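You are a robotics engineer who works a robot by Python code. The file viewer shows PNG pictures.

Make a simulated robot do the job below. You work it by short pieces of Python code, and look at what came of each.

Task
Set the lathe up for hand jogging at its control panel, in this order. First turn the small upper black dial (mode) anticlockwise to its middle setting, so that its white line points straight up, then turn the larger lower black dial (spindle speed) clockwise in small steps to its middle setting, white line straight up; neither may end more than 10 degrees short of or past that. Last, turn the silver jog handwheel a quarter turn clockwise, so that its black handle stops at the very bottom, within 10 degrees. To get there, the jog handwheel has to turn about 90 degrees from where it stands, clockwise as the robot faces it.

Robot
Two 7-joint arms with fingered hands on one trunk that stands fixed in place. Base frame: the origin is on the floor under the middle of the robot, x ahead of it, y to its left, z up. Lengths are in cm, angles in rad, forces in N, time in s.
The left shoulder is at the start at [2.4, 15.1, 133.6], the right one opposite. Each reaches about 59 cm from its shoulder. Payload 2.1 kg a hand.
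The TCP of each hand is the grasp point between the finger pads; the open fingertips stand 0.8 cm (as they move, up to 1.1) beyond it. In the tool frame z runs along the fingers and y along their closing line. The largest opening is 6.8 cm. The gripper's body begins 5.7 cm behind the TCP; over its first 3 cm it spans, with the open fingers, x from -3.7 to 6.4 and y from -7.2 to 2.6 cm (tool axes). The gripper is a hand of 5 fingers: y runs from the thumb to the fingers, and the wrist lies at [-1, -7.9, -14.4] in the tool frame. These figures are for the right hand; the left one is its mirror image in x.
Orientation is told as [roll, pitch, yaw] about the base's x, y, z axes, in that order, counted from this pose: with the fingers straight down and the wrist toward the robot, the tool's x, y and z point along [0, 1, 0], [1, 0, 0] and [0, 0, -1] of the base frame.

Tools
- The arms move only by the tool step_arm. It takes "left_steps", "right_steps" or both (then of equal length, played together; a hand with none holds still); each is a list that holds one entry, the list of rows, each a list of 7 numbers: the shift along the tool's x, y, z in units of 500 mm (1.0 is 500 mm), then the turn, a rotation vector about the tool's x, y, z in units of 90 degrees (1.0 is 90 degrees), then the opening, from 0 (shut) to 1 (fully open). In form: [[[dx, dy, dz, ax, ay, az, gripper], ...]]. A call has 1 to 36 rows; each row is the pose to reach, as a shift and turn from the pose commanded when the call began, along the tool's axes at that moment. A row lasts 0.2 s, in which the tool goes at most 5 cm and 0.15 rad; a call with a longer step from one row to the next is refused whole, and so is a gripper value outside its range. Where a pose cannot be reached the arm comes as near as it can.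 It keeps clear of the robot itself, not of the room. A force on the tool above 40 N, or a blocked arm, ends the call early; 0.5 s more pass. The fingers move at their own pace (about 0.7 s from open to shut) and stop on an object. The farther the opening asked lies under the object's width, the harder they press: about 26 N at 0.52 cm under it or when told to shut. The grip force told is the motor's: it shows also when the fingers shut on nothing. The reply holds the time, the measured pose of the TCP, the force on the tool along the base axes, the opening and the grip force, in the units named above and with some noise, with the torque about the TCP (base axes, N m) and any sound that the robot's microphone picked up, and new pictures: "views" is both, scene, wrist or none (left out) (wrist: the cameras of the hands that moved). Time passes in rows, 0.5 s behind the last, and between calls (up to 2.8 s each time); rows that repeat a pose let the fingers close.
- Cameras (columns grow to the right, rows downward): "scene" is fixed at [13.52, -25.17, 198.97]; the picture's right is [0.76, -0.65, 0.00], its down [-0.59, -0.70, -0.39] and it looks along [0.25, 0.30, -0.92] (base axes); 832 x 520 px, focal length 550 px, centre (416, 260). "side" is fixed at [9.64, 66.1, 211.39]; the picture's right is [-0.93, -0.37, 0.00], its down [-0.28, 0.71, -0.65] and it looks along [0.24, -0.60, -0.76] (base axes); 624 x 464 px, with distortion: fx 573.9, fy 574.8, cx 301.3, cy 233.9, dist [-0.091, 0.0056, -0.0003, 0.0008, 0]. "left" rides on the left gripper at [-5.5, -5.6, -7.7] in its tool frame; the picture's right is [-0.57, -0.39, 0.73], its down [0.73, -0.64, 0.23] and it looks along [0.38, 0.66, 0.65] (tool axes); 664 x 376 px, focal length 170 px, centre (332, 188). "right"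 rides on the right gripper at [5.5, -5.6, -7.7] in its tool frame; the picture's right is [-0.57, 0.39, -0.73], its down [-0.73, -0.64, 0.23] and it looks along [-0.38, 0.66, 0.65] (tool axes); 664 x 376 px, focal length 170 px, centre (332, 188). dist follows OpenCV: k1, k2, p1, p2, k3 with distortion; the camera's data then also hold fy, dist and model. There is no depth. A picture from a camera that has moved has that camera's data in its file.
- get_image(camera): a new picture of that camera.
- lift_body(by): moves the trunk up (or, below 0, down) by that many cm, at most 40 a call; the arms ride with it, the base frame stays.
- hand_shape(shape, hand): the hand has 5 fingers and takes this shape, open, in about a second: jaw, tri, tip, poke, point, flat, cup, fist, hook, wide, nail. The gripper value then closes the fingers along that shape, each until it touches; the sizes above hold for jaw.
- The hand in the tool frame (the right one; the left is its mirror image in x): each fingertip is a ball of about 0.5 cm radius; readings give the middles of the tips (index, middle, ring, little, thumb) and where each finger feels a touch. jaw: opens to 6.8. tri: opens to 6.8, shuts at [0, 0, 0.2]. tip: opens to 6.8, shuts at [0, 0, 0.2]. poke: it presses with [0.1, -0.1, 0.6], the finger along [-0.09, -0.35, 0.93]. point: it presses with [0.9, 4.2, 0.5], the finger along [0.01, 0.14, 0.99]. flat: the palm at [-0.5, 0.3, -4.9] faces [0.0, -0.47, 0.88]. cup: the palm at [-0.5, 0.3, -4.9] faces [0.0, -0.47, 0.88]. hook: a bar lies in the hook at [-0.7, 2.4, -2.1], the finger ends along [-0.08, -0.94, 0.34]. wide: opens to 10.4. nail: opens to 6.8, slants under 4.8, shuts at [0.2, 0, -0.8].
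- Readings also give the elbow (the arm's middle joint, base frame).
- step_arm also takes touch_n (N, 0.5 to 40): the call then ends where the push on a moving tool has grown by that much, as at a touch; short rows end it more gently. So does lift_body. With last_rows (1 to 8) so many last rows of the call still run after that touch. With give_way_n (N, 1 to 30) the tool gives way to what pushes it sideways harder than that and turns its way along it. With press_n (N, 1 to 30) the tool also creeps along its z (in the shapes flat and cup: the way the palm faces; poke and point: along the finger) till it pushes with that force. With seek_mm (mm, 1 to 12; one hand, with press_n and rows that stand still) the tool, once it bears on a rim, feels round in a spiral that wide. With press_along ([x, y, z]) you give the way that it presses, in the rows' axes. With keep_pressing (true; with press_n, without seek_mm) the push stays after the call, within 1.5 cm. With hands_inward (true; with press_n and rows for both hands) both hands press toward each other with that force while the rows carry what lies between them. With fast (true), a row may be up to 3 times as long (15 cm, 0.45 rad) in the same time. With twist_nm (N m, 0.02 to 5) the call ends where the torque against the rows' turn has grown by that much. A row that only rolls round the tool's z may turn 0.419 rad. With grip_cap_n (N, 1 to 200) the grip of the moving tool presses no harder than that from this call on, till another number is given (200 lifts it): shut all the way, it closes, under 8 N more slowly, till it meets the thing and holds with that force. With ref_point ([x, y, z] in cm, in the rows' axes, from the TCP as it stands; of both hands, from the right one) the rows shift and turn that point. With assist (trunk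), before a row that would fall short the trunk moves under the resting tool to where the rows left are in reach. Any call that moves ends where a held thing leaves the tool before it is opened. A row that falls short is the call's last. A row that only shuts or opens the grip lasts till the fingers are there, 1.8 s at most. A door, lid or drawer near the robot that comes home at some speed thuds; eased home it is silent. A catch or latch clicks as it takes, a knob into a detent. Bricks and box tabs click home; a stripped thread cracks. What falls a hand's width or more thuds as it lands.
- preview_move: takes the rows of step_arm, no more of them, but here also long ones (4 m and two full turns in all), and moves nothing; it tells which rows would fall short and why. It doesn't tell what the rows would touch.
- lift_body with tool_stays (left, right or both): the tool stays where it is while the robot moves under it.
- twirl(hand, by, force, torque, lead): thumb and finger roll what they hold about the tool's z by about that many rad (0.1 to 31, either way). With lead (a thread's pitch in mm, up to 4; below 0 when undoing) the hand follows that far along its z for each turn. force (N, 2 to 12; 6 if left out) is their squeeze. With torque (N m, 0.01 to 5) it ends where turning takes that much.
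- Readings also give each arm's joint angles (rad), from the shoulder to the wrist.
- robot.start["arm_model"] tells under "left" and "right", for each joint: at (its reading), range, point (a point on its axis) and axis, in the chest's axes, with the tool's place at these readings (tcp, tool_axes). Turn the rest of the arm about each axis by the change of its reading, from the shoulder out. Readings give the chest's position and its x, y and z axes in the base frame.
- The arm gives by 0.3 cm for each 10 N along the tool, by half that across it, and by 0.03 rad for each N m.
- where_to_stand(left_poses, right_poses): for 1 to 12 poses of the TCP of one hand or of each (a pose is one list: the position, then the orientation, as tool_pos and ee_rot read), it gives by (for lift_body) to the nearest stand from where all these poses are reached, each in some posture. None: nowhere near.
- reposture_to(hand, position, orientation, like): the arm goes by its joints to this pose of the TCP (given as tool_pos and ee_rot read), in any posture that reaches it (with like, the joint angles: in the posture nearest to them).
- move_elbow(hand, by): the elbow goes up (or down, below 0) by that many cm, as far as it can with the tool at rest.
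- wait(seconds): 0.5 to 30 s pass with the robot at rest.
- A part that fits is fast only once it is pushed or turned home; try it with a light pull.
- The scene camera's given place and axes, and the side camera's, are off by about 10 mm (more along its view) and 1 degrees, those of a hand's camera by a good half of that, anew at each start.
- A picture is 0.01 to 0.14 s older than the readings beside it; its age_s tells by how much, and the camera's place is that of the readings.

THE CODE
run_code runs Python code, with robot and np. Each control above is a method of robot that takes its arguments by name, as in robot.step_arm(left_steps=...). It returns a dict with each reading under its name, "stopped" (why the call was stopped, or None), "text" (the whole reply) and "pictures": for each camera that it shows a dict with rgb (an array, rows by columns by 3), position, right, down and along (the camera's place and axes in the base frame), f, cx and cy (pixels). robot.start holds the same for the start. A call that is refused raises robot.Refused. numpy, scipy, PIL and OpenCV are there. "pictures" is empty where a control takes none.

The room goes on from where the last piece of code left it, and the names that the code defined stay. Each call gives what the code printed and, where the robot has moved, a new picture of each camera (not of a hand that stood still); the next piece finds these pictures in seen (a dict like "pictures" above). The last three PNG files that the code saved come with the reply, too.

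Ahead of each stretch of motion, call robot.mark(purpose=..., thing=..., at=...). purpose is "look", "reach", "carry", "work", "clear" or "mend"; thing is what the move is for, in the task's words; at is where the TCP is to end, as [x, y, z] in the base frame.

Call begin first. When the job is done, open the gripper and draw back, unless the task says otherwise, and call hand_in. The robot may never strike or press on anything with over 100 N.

Request:
begin()

```text
The code runs in /workdir/runs/start0.
time_s: 0.0
left_tool_pos: [36.06, 20.67, 140.37]
left_ee_rot: [0.0, 0.004, 0.001]
left_force: [0.9, 0.4, 1.0]
left_ft_torque: [-0.03, -0.04, -0.01]
left_opening: 6.77
left_gripper_force: 0.0
left_shape: jaw
left_fingertips: [[-0.36, 3.77, 0.14], [0.71, 3.89, 0.31], [1.79, 3.84, -0.02], [2.79, 3.75, -1.19], [0.05, -3.94, 0.12]]
left_joint angles: [1.752, 0.775, -0.73, 1.553, 1.182, -2.021, 0.541]
left_elbow: [18.8, 29.13, 138.15]
right_tool_pos: [40.5, -8.85, 130.7]
right_ee_rot: [-0.003, 0.003, 0.0]
right_force: [0.5, 0.7, 0.1]
right_ft_torque: [0.01, 0.0, 0.0]
right_opening: 6.77
right_gripper_force: 0.1
right_shape: jaw
right_fingertips: [[0.37, 3.9, 0.2], [-0.78, 3.8, 0.3], [-1.8, 3.96, 0.0], [-2.79, 3.71, -1.22], [-0.04, -3.9, 0.11]]
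right_joint angles: [1.496, 0.48, -0.89, 1.649, 0.925, -1.84, 0.848]
right_elbow: [22.84, -23.77, 133.25]
trunk travel left (down, up): [-57.5, 32.9]
chest position: [1.07, 0.09, 133.61]
chest axes: [[0.9998, -0.0002, -0.0221], [0.0002, 1.0, -0.0006], [0.0221, 0.0006, 0.9998]]
at 0 s; pictures: scene, right, left, side
```

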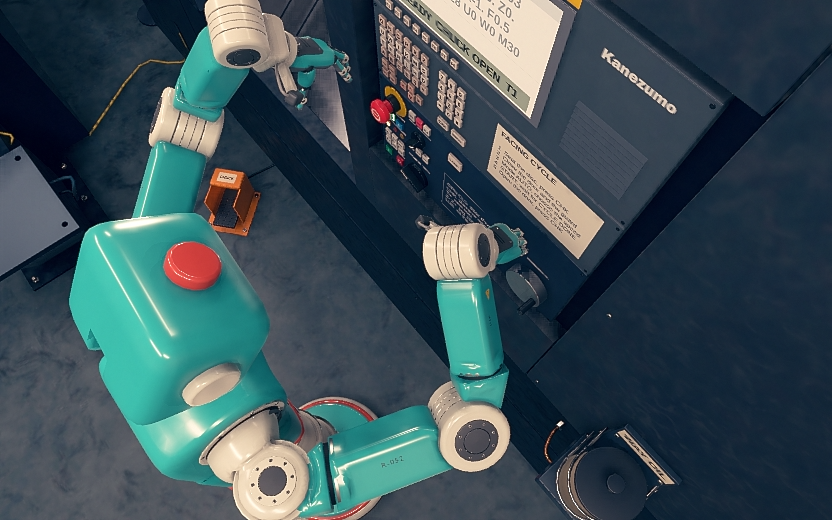

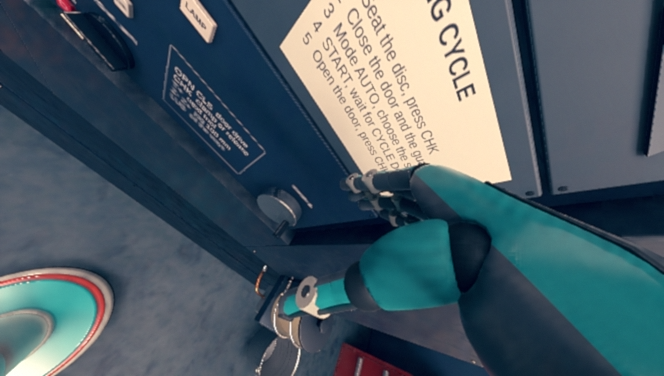

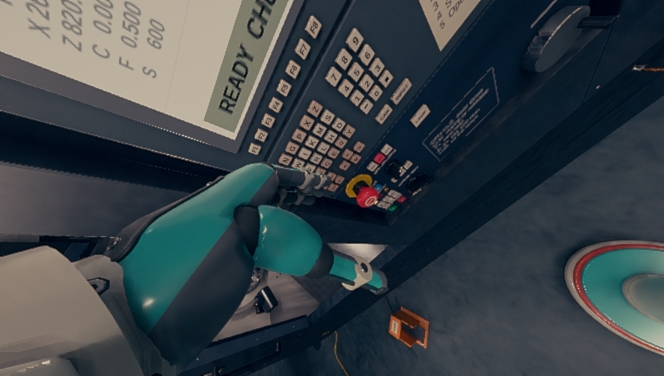

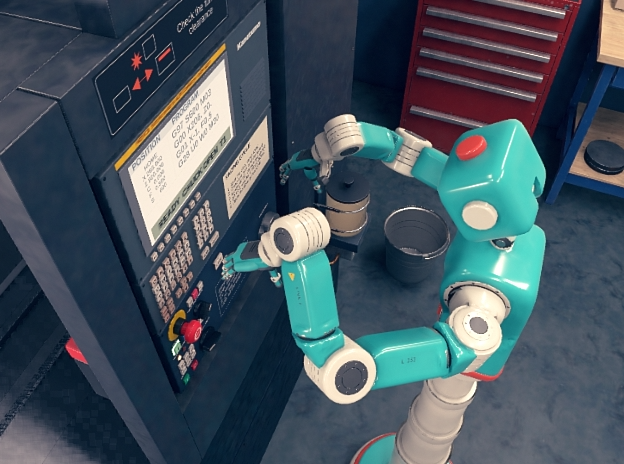

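```python
from PIL import Image
import cv2, json
S=robot.start
print(S.keys())
P0=S['pictures']
for k,v in P0.items():
    print(k,{a:(b if a!='rgb' else b.shape) for a,b in v.items()})
    Image.fromarray(v['rgb']).save(f'start_{k}_raw.png')
def crop(p,x0,y0,x1,y1,s,name,gamma=0.6,grid=True):
    im=p['rgb'] if isinstance(p,dict) else p
    c=im[y0:y1,x0:x1].astype(float)/255
    c=(c**gamma*255).clip(0,255).astype(np.uint8)
    c=cv2.resize(c,None,fx=s,fy=s,interpolation=cv2.INTER_CUBIC)
    if grid:
        st=10 if s>=6 else (20 if s>=3 else 50)
        for x in range((x0//st+1)*st,x1,st):
            X=int((x-x0+0.5)*s); cv2.line(c,(X,0),(X,8),(255,255,0),1); cv2.putText(c,str(x),(X-12,20),0,0.35,(255,255,0),1)
        for y in range((y0//st+1)*st,y1,st):
            Y=int((y-y0+0.5)*s); cv2.line(c,(0,Y),(8,Y),(255,255,0),1); cv2.putText(c,str(y),(10,Y+4),0,0.35,(255,255,0),1)
    Image.fromarray(c).save(name)
crop(P0['scene'],360,80,480,210,8,'a.png')
crop(P0['side'],150,270,250,400,8,'b.png')
crop(P0['left'],330,120,450,230,8,'c.png')
print(json.dumps(S['arm_model']))
```

```text
dict_keys(['stopped', 'text', 'time_s', 'left_tool_pos', 'left_ee_rot', 'left_force', 'left_ft_torque', 'left_opening', 'left_gripper_force', 'left_shape', 'left_fingertips', 'left_joint angles', 'left_elbow', 'right_tool_pos', 'right_ee_rot', 'right_force', 'right_ft_torque', 'right_opening', 'right_gripper_force', 'right_shape', 'right_fingertips', 'right_joint angles', 'right_elbow', 'trunk travel left (down, up)', 'chest position', 'chest axes', 'pictures', 'arm_model'])
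scene {'position': array([ 13.52, -25.17, 198.97]), 'right': array([ 0.7641, -0.6451,  0.    ]), 'down': array([-0.5946, -0.7042, -0.388 ]), 'along': array([ 0.2503,  0.2965, -0.9217]), 'f': 549.6, 'cx': 416.0, 'cy': 260.0, 'age_s': 0.07, 'rgb': (520, 832, 3)}
right {'position': array([ 34.84,  -3.27, 138.23]), 'right': array([ 0.3895, -0.5645,  0.7276]), 'down': array([-0.6397, -0.7343, -0.2272]), 'along': array([ 0.6626, -0.377 , -0.6472]), 'f': 170.1, 'cx': 332.0, 'cy': 188.0, 'age_s': 0.047, 'rgb': (376, 664, 3)}
left {'position': array([ 30.52,  15.09, 148.08]), 'right': array([-0.3879, -0.5663, -0.7272]), 'down': array([-0.6404,  0.733 , -0.2293]), 'along': array([ 0.6629,  0.3767, -0.6471]), 'f': 170.1, 'cx': 332.0, 'cy': 188.0, 'age_s': 0.037, 'rgb': (376, 664, 3)}
side {'position': array([  9.64,  66.1 , 211.39]), 'right': array([-0.9298, -0.368 ,  0.    ]), 'down': array([-0.2805,  0.7088, -0.6473]), 'along': array([ 0.2382, -0.6018, -0.7623]), 'f': 573.9, 'cx': 301.3, 'cy': 233.9, 'fy': 574.8, 'dist': array([-0.091 ,  0.0056, -0.0003,  0.0008,  0.    ]), 'model': 'radial', 'age_s': 0.089, 'rgb': (464, 624, 3)}
{"left": {"at": [1.75196, 0.77493, -0.72972, 1.55264, 1.18141, -2.02161, 0.54088], "range": [[-1.15192, 2.96706], [-0.40143, 2.56563], [-2.56563, 2.56563], [0.03491, 2.51327], [-2.86234, 2.86234], [-2.00713, 2.00713], [-3.00197, 3.00197]], "point": [[1.41, 9.09, 0.02], [1.41, 15.0, 0.03], [6.01, 19.59, 0.9], [17.56, 29.07, 4.99], [21.48, 27.87, 10.58], [26.05, 21.51, 21.83], [29.47, 21.52, 17.53]], "axis": [[0.0, -1.0, -0.0006], [-0.1846, -0.0006, 0.9828], [-0.7022, -0.6996, -0.1323], [0.6356, -0.5322, -0.5593], [-0.3335, 0.4641, -0.8206], [-0.4029, -0.8571, -0.321], [-0.6218, -0.001, 0.7832]], "slides": [false, false, false, false, false, false, false],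 "tcp": [34.33, 20.54, 7.65], "tool_axes": [[-0.0004, 1.0, 0.001], [0.9997, 0.0003, 0.0253], [0.0253, 0.001, -0.9997]]}, "right": {"at": [1.49505, 0.48031, -0.89099, 1.64846, 0.9245, -1.8401, 0.84806], "range": [[-1.15192, 2.96706], [-0.40143, 2.56563], [-2.56563, 2.56563], [0.03491, 2.51327], [-2.86234, 2.86234], [-2.00713, 2.00713], [-3.00197, 3.00197]], "point": [[1.41, -9.25, 0.01], [1.41, -15.17, 0.01], [7.2, -18.19, -0.41], [21.75, -23.51, 0.15], [26.22, -19.88, 4.01], [30.79, -9.96, 12.31], [34.21, -9.96, 8.0]], "axis": [[0.0, -1.0, -0.0006], [-0.0712, 0.0006, -0.9975], [0.8846, -0.462, -0.0634], [-0.2344, -0.558, 0.796], [0.3332, 0.7231, 0.605], [0.588, -0.661, 0.4662], [0.6218, 0.0007, -0.7832]], "slides": [false, false, false, false, false, false, false], "tcp": [39.07, -8.96, -1.87], "tool_axes": [[-0.0009, 1.0, 0.0002], [0.9997, 0.0009, 0.0253], [0.0253, 0.0003, -0.9997]]}}
at 0 s; pictures: a.png, b.png, c.png
```

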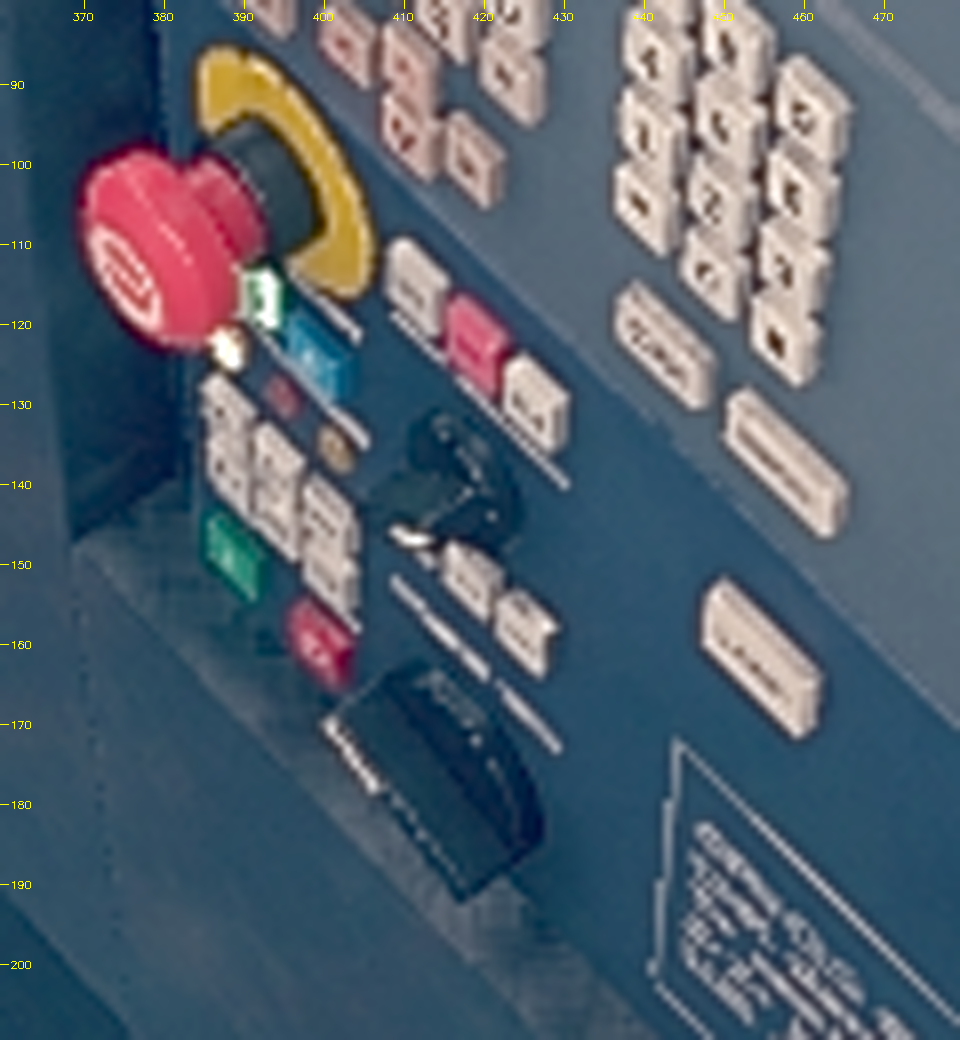

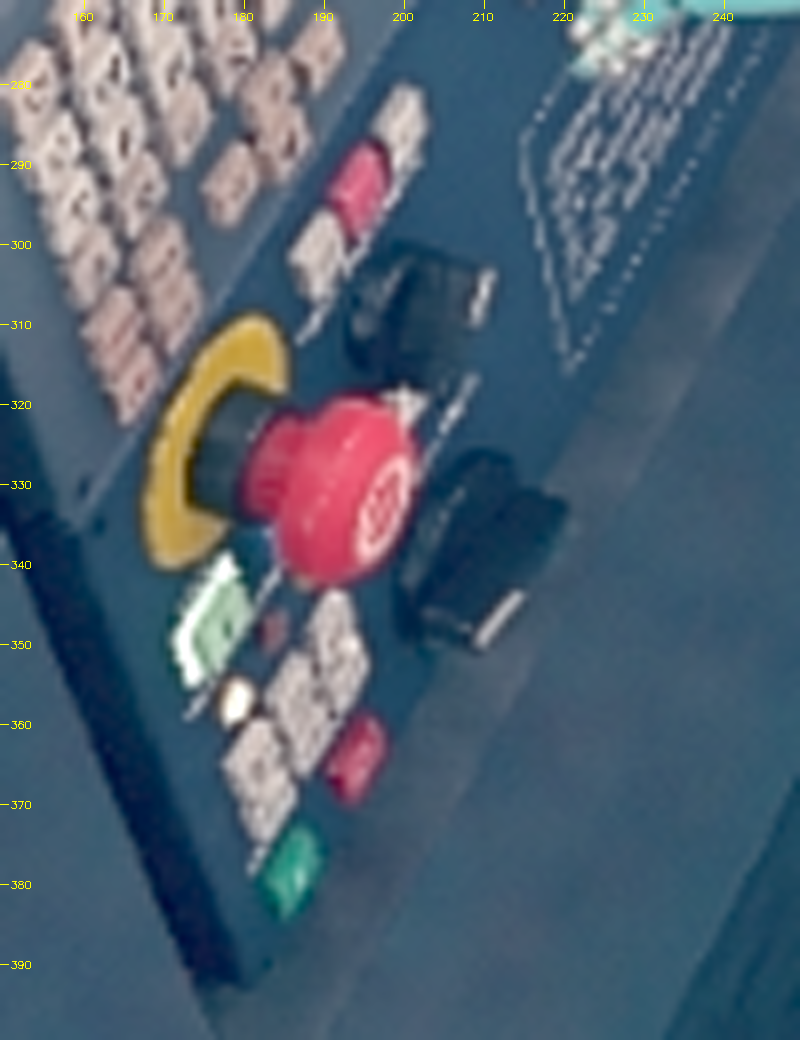

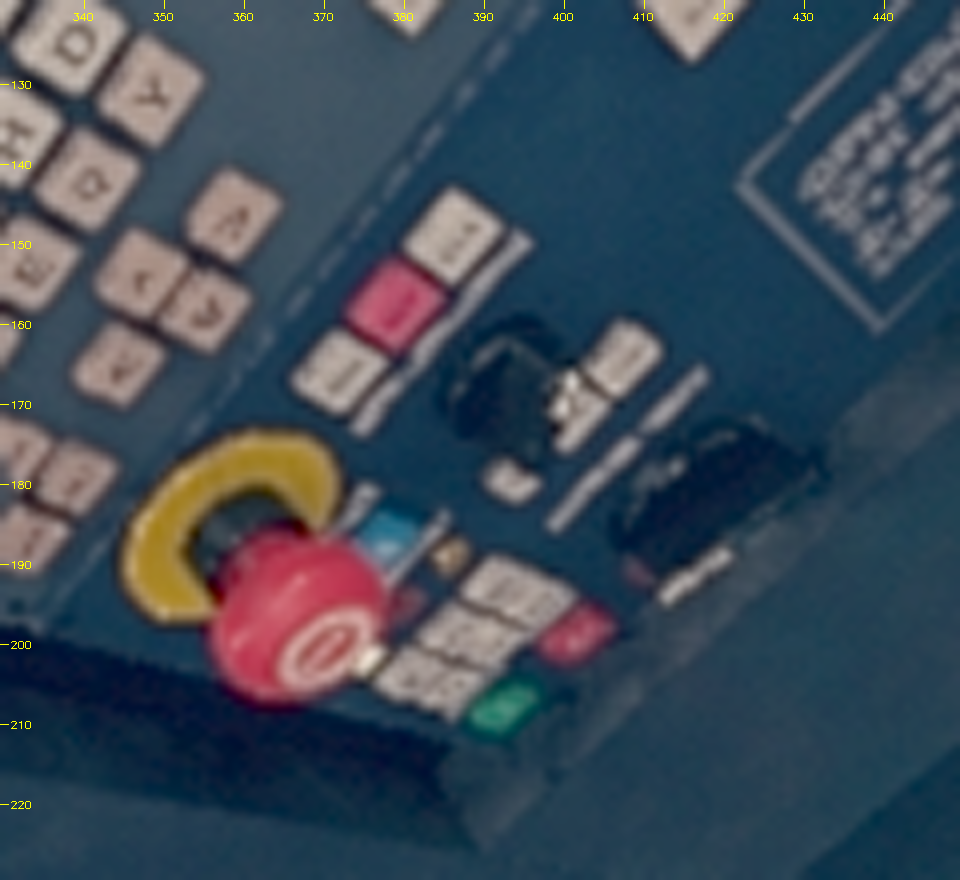

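```python
crop(P0['scene'],480,220,580,340,8,'a.png')
crop(P0['right'],235,160,335,260,8,'b.png')
crop(P0['left'],500,0,640,100,8,'c.png')
```

```text
at 0 s; pictures: a.png, b.png, c.png
```

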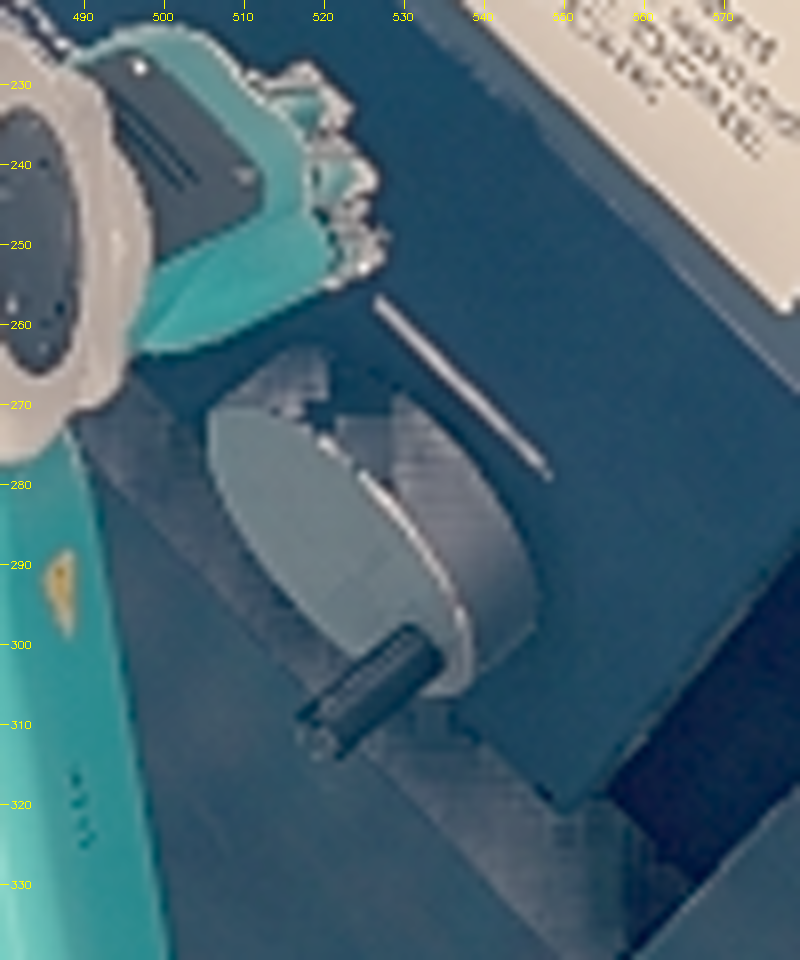

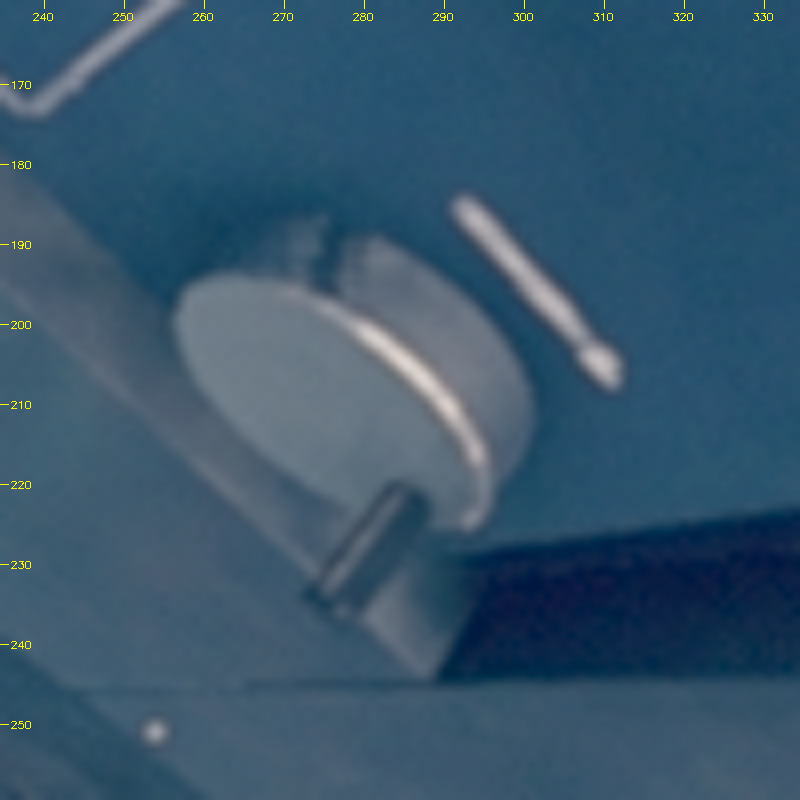

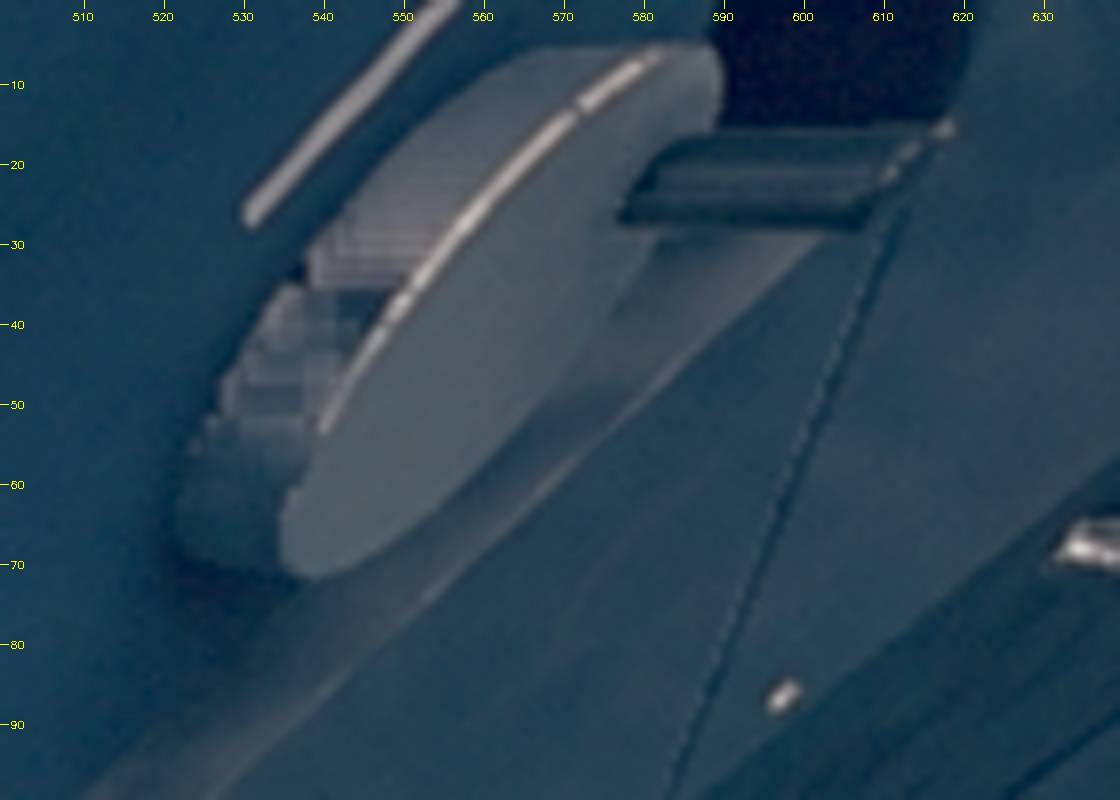

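```python
crop(P0['side'],200,100,310,270,6,'a.png')
crop(P0['right'],40,0,280,190,5,'b.png')
crop(P0['scene'],420,100,640,300,5,'c.png')
```

```text
at 0 s; pictures: a.png, b.png, c.png
```

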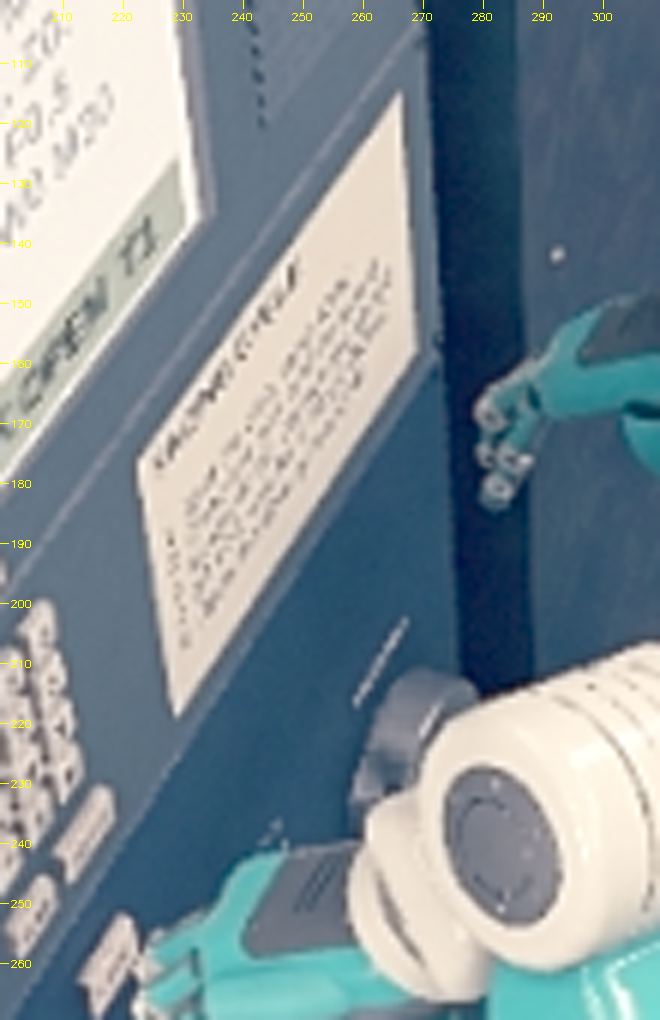

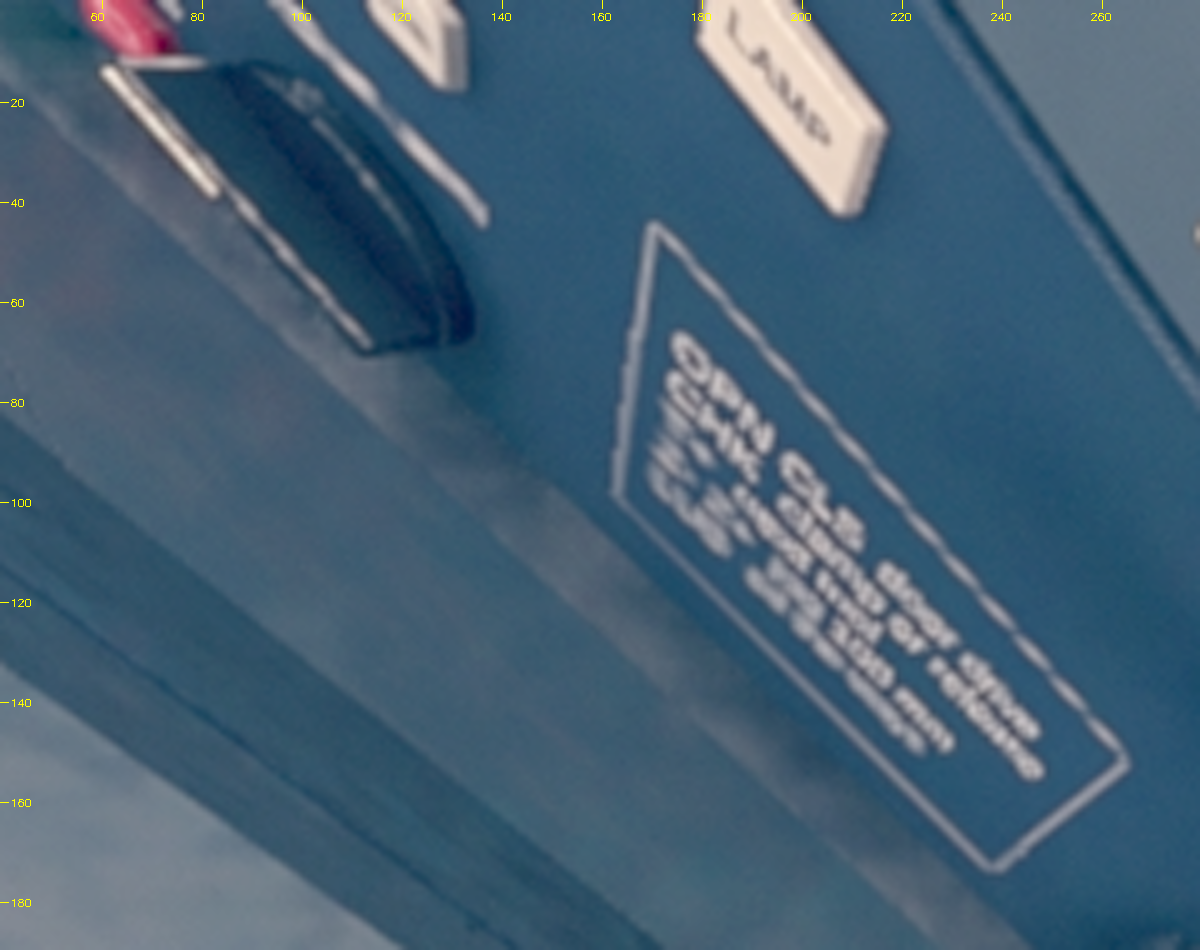

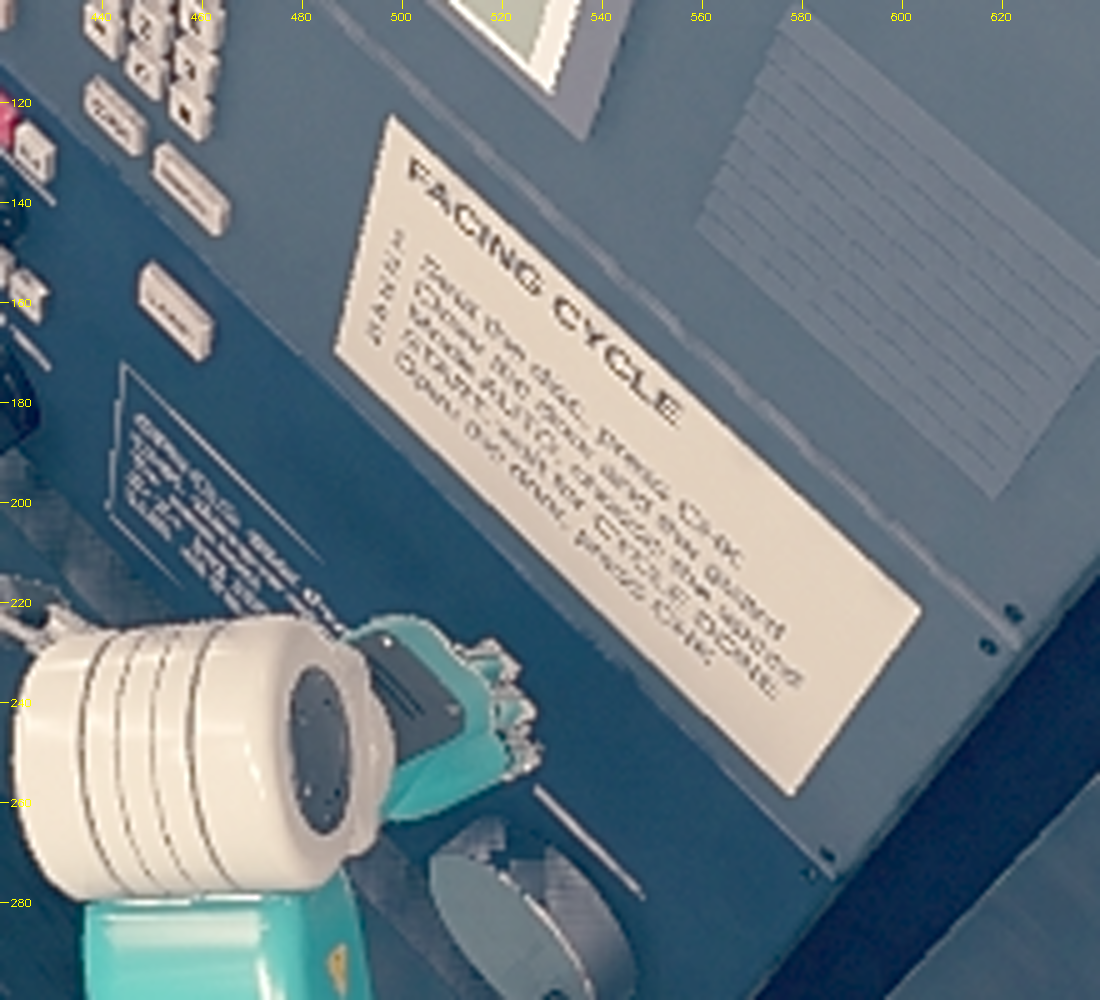

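```python
from scipy.spatial.transform import Rotation as Rot
from scipy.optimize import least_squares
def camR(p): return np.array([p['right'],p['down'],p['along']]).T
def proj(p,X,d=None):
    X=np.atleast_2d(np.array(X,float))
    R=camR(p); t=np.array(p['position'],float)
    if d is not None:
        t=t+R@d[:3]; R=R@Rot.from_rotvec(d[3:6]).as_matrix()
    c=(X-t)@R
    x=c[:,0]/c[:,2]; y=c[:,1]/c[:,2]
    if 'dist' in p:
        k1,k2,p1,p2,k3=p['dist']; r2=x*x+y*y
        f=1+k1*r2+k2*r2**2+k3*r2**3
        x,y=x*f+2*p1*x*y+p2*(r2+2*x*x), y*f+p1*(r2+2*y*y)+2*p2*x*y
    return np.stack([p['f']*x+p['cx']-0.5,p.get('fy',p['f'])*y+p['cy']-0.5],1)
def ray(p,uv,d=None):
    R=camR(p); t=np.array(p['position'],float)
    if d is not None:
        t=t+R@d[:3]; R=R@Rot.from_rotvec(d[3:6]).as_matrix()
    x=(uv[0]+0.5-p['cx'])/p['f']; y=(uv[1]+0.5-p['cy'])/p.get('fy',p['f'])
    if 'dist' in p:
        x,y=cv2.undistortPoints(np.array([[[x,y]]],float),np.eye(3),np.array(p['dist']))[0,0]
    v=R@np.array([x,y,1.]); return t,v/np.linalg.norm(v)
def tri(rs):
    A=np.zeros((3,3));b=np.zeros(3)
    for t,v in rs:
        M=np.eye(3)-np.outer(v,v);A+=M;b+=M@t
    return np.linalg.solve(A,b)
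crop(P0['right'],260,0,540,200,4,'a.png')
crop(P0['left'],390,0,520,130,7,'b.png')
obs={
'pTL':{'scene':(498,122.2),'side':(222.5,176.5)},
'pBL':{'scene':(486.5,169.8),'side':(228.8,219.3),'right':(280,47)},
'pTR':{'scene':(603.7,221.5),'side':(266.3,114.5)},
'pBR':{'scene':(578,259),'side':(269,158)},
'tTL':{'scene':(444.3,172.2),'side':(214.8,287.5),'left':(422,142.7),'right':(170.3,44.3)},
'tBL':{'scene':(441.2,201),'side':(220.7,316),'left':(439.3,160.5),'right':(163,98.5)},
'hl0':{'scene':(526.5,256.5),'side':(258.8,217),'left':(530.5,27.5),'right':(291.7,184.3)},
'hl1':{'scene':(548.3,279),'side':(267.3,202.7),'right':(311.7,207.5)},
'modeline':{'scene':(410.8,146.8),'side':(209.8,306.5),'left':(400.3,169)},
'sp0':{'scene':(400.5,169.5),'side':(209.2,350),'left':(412.3,194.7),'right':(60.5,13)},
'sp1':{'scene':(406.7,178.2),'side':(214.7,343.5),'left':(421,188.5),'right':(83,38.5)},
'estop':{'scene':(374.8,113.7),'side':(197.5,332.3),'left':(370.3,200.7)},
'green':{'scene':(388.5,148.5),'side':(186.3,378.5),'left':(392.5,207.7)},
'red':{'scene':(399.5,160),'side':(194.3,364.3),'left':(401.7,198.7)},
'htip':{'scene':(519.5,311.7),'left':(612,21.5),'right':(276,235)},
}
for k,o in obs.items():
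    X=tri([ray(P0[c],uv) for c,uv in o.items()])
    print(k,X.round(1),{c:(proj(P0[c],X)[0]-uv).round(1).tolist() for c,uv in o.items()})
```

```text
pTL [ 50.4   1.9 139.4] {'scene': [-1.0, 1.0], 'side': [-0.8, -0.6]}
pBL [ 50.1   2.2 128.3] {'scene': [-2.1, -1.2], 'side': [-0.6, -0.9], 'right': [0.8, 4.9]}
pTR [ 50.  -16.9 139.7] {'scene': [-0.7, 0.6], 'side': [-0.4, -0.3]}
pBR [ 50.  -17.  128.1] {'scene': [-0.9, 0.8], 'side': [-0.6, -0.4]}
tTL [ 50.3  11.  116.8] {'scene': [-1.5, -1.7], 'side': [-1.4, -0.3], 'left': [2.3, -0.5], 'right': [1.0, 2.1]}
tBL [ 50.4  11.1 106.3] {'scene': [-0.8, -1.2], 'side': [-1.7, -0.6], 'left': [2.0, 0.3], 'right': [0.2, 1.2]}
hl0 [ 50.3  -9.6 116.3] {'scene': [-0.6, -1.5], 'side': [-2.7, 0.7], 'left': [6.2, -3.7], 'right': [-0.5, 1.6]}
hl1 [ 50.1 -14.8 116.3] {'scene': [-0.4, -0.7], 'side': [-1.1, -0.7], 'right': [-0.9, 1.8]}
modeline [ 47.9  17.  119.8] {'scene': [-0.6, -0.8], 'side': [-1.3, -0.6], 'left': [2.1, 0.3]}
sp0 [ 47.9  20.4 108.8] {'scene': [-1.3, -1.4], 'side': [-1.4, -0.8], 'left': [1.6, 0.5], 'right': [2.4, 2.6]}
sp1 [ 47.8  18.3 108.1] {'scene': [-0.7, -0.9], 'side': [-1.4, -1.0], 'left': [1.3, 0.9], 'right': [1.2, 1.8]}
estop [ 46.2  24.3 122.9] {'scene': [-0.4, -0.2], 'side': [-1.1, -0.8], 'left': [1.1, 0.8]}
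green [ 50.2  26.7 106.2] {'scene': [-0.2, -0.4], 'side': [-1.4, -0.9], 'left': [1.2, 0.9]}
red [ 50.2  23.3 106.1] {'scene': [-0.3, -0.6], 'side': [-1.4, -0.7], 'left': [1.6, 0.7]}
htip [ 45.5 -15.2 109.6] {'scene': [1.9, -1.6], 'left': [4.2, -0.2], 'right': [-0.9, -0.1]}
at 0 s; pictures: a.png, b.png
```

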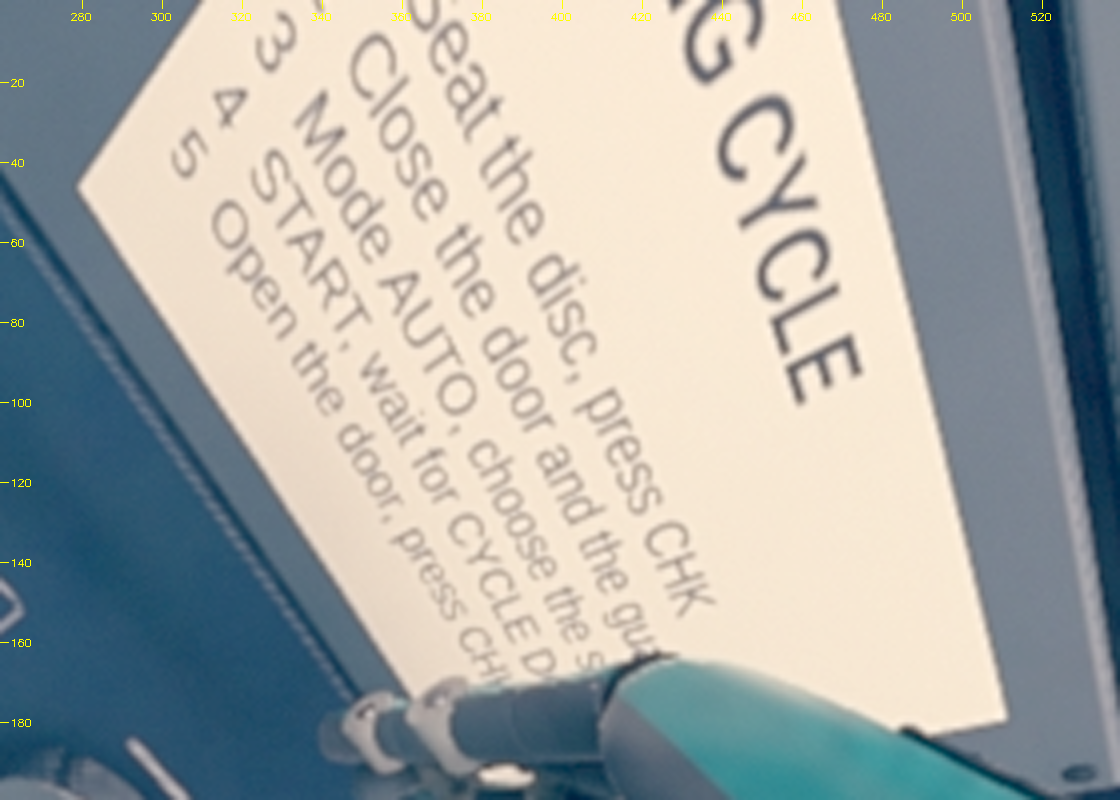

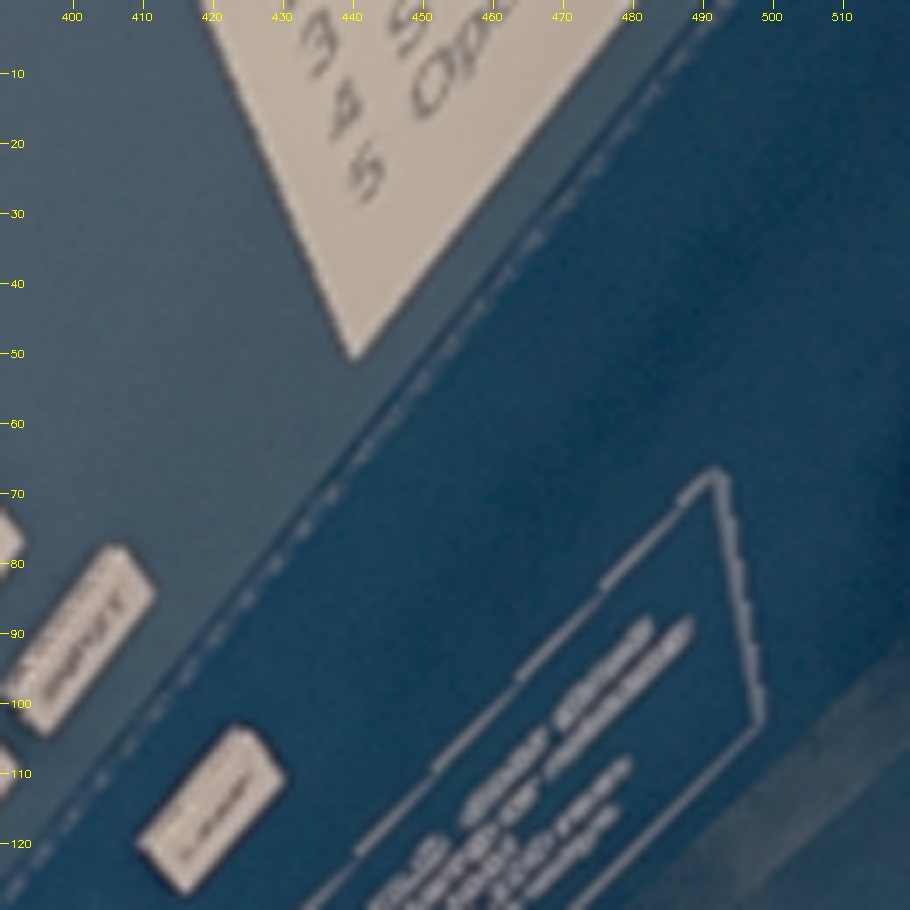

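```python
obs['pBL']['right']=(278.7,46.3); obs['pBL']['left']=(440.2,51.2); obs['pTR']['right']=(511.5,179.5)
obs['tTR']={'right':(265.3,152),'left':(492,66.5)}
obs['tBR']={'right':(238.5,173.5),'left':(498.5,102.3)}
names=list(obs); cams=['scene','side','left','right']
X0=np.array([tri([ray(P0[c],uv) for c,uv in obs[k].items()]) for k in names])
sig={'scene':(0.6,0.6,1.0,.011,.011,.011),'side':(0.6,0.6,1.0,.011,.011,.011),'left':(.35,.35,.5,.007,.007,.007),'right':(.35,.35,.5,.007,.007,.007)}
plane=['pTL','pBL','pTR','pBR','tTL','tBL','hl0','hl1','tTR','tBR']
def res(z):
    D=z[:24].reshape(4,6); X=z[24:].reshape(-1,3); r=[]
    for i,k in enumerate(names):
        for c,uv in obs[k].items():
            r+=list((proj(P0[c],X[i],D[cams.index(c)])[0]-uv)/0.5)
    for j,c in enumerate(cams): r+=list(D[j]/np.array(sig[c]))
    g=lambda k:X[names.index(k)]
    for a,b in [('pTL','pTR'),('pBL','pBR'),('tTL','tTR'),('tBL','tBR'),('hl0','hl1')]: r.append((g(a)-g(b))[2]/0.05)
    for a,b in [('pTL','pBL'),('pTR','pBR'),('tTL','tBL'),('tTR','tBR')]: r+=list((g(a)-g(b))[:2]/0.05)
    return np.array(r)
sol=least_squares(res,np.r_[np.zeros(24),X0.ravel()],loss='soft_l1')
D=dict(zip(cams,sol.x[:24].reshape(4,6))); XX=dict(zip(names,sol.x[24:].reshape(-1,3)))
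for c in cams: print(c,D[c].round(3))
for k in names: print(k,XX[k].round(2),{c:(proj(P0[c],XX[k],D[c])[0]-uv).round(1).tolist() for c,uv in obs[k].items()})
def rect(p,d,x,y0,y1,z0,z1,s=40,gamma=0.6,grid=True):
    ys=np.arange(y1,y0,-1/s); zs=np.arange(z1,z0,-1/s)
    Y,Z=np.meshgrid(ys,zs); uv=proj(p,np.stack([np.full(Y.size,x),Y.ravel(),Z.ravel()],1),d).astype(np.float32)
    im=cv2.remap(p['rgb'],uv[:,0].reshape(Y.shape),uv[:,1].reshape(Y.shape),cv2.INTER_CUBIC)
    im=((im/255.)**gamma*255).astype(np.uint8)
    if grid:
        for y in range(int(np.ceil(y0)),int(y1)+1):
            X=int((y1-y)*s); cv2.line(im,(X,0),(X,8),(255,255,0),1); cv2.putText(im,str(y),(X-8,20),0,0.35,(255,255,0),1)
        for z in range(int(np.ceil(z0)),int(z1)+1):
            Yp=int((z1-z)*s); cv2.line(im,(0,Yp),(8,Yp),(255,255,0),1); cv2.putText(im,str(z),(10,Yp+4),0,0.35,(255,255,0),1)
    return im
Image.fromarray(np.hstack([rect(P0[c],D[c],50.2,11,29,102,128,26) for c in ['scene','side','left']])).save('a.png')
Image.fromarray(np.hstack([rect(P0[c],D[c],47.9,12,24,103,124,30) for c in cams])).save('b.png')
Image.fromarray(np.hstack([rect(P0[c],D[c],48.3,-19,-6,103,118,36) for c in ['scene','left','right']])).save('c.png')
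```

```text
scene [-0.227 -0.029  0.051  0.003  0.005 -0.006]
side [-0.042  0.048  0.243 -0.    -0.007 -0.001]
left [-0.094  0.071 -0.426  0.    -0.001  0.001]
right [ 0.026  0.004  0.838 -0.001 -0.008  0.004]
pTL [ 50.87   2.31 139.38] {'scene': [-0.4, -0.1], 'side': [-0.1, -0.2]}
pBL [ 50.86   2.32 127.78] {'scene': [-0.1, -0.1], 'side': [0.0, 0.0], 'right': [0.1, 0.1], 'left': [-0.0, -0.0]}
pTR [ 50.74 -16.69 139.38] {'scene': [0.3, 0.1], 'side': [0.0, 0.2], 'right': [-0.0, -0.1]}
pBR [ 50.75 -16.7  127.78] {'scene': [-0.4, 0.0], 'side': [-0.1, -0.1]}
tTL [ 50.94  11.12 116.21] {'scene': [0.1, -0.1], 'side': [-0.0, 0.3], 'left': [0.1, -0.3], 'right': [-0.1, -0.1]}
tBL [ 50.94  11.14 105.69] {'scene': [0.1, 0.3], 'side': [-0.1, -0.1], 'left': [0.0, -0.1], 'right': [0.0, -0.1]}
hl0 [ 50.78  -9.63 115.95] {'scene': [-0.1, 0.2], 'side': [-0.4, 0.5], 'left': [-0.1, -0.2], 'right': [0.0, 0.1]}
hl1 [ 50.74 -14.72 115.94] {'scene': [0.0, 0.0], 'side': [0.5, -0.6], 'right': [-0.1, -0.5]}
modeline [ 48.39  17.22 119.48] {'scene': [0.2, -0.2], 'side': [0.1, 0.0], 'left': [0.1, 0.1]}
sp0 [ 48.41  20.58 108.22] {'scene': [-0.6, -0.3], 'side': [0.1, 0.1], 'left': [0.1, -0.3], 'right': [0.1, 0.0]}
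sp1 [ 48.37  18.46 107.5 ] {'scene': [0.1, 0.4], 'side': [-0.0, -0.1], 'left': [-0.4, 0.1], 'right': [-0.1, 0.0]}
estop [ 46.56  24.56 122.63] {'scene': [0.2, 0.0], 'side': [0.2, 0.0], 'left': [-0.2, 0.1]}
green [ 50.63  26.98 105.86] {'scene': [0.0, 0.1], 'side': [-0.1, -0.1], 'left': [-0.0, 0.1]}
red [ 50.67  23.55 105.74] {'scene': [0.0, -0.1], 'side': [-0.0, 0.0], 'left': [0.1, 0.0]}
htip [ 45.54 -15.01 109.99] {'scene': [0.4, -0.4], 'left': [0.0, 0.1], 'right': [-0.2, 0.4]}
tTR [ 50.9   -3.6  116.21] {'right': [0.1, 0.2], 'left': [0.1, 0.1]}
tBR [ 50.89  -3.62 105.68] {'right': [0.0, -0.2], 'left': [-0.1, 0.1]}
at 0 s; pictures: a.png, b.png, c.png
```

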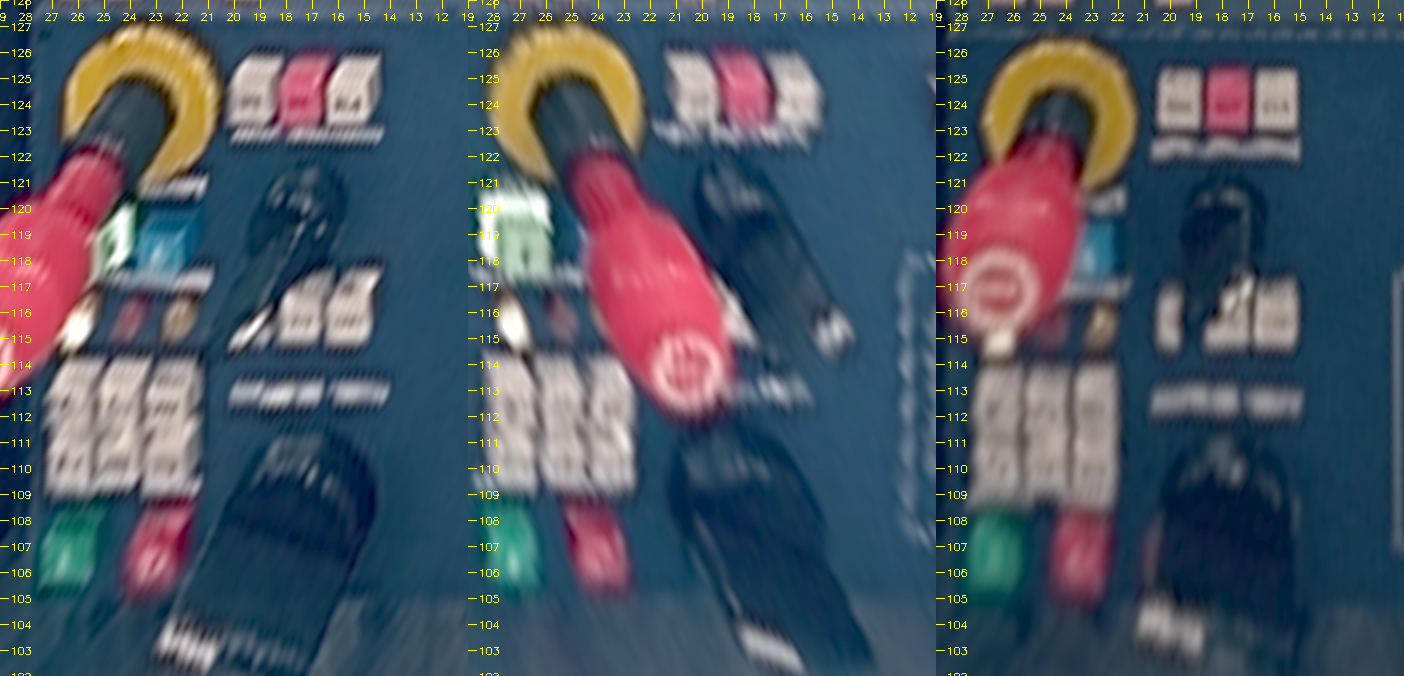

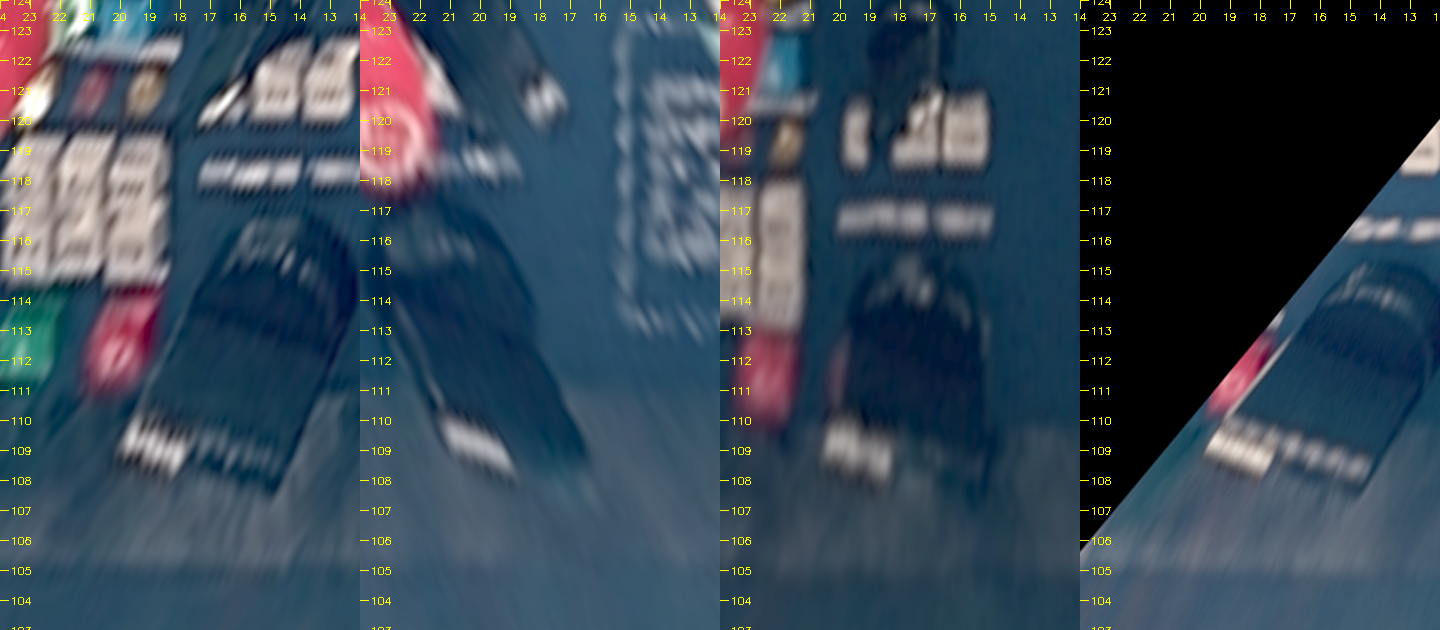

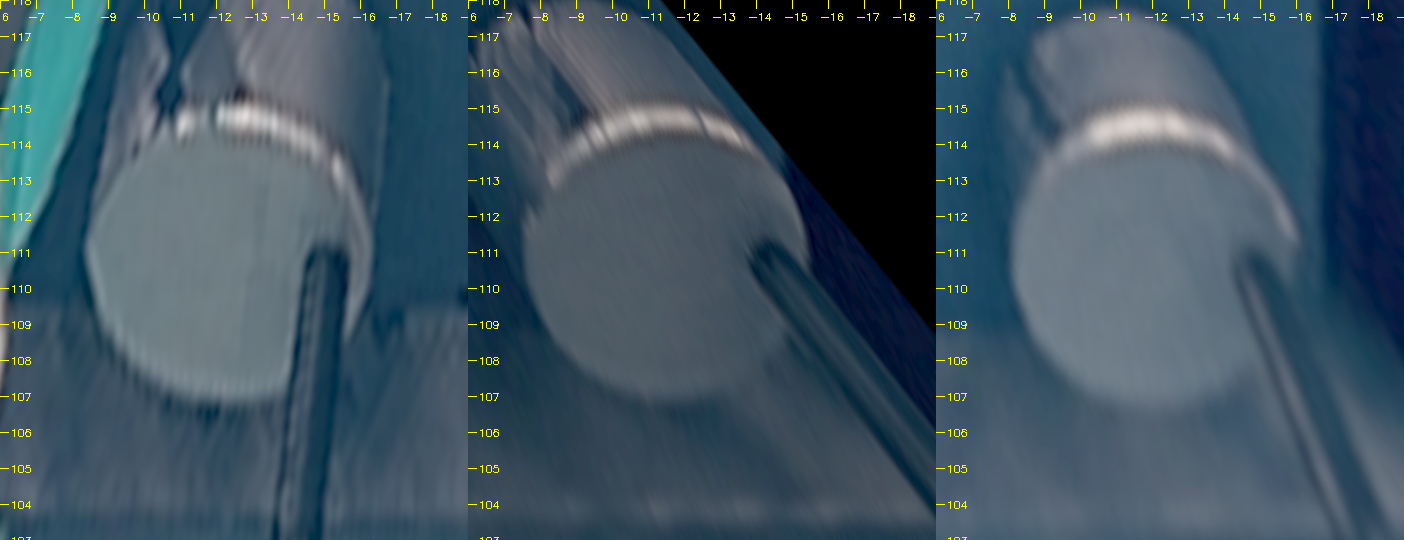

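```python
Image.fromarray(np.hstack([rect(P0[c],D[c],50.92,11,29,102,128,26) for c in ['scene','side','left']])).save('a.png')
Image.fromarray(np.hstack([rect(P0[c],D[c],48.39,13,23,104,124,36) for c in cams])).save('b.png')
Image.fromarray(np.hstack([rect(P0[c],D[c],48.7,-19,-6,103,118,36) for c in ['scene','left','right']])).save('c.png')
```

```text
at 0 s; pictures: a.png, b.png, c.png
```

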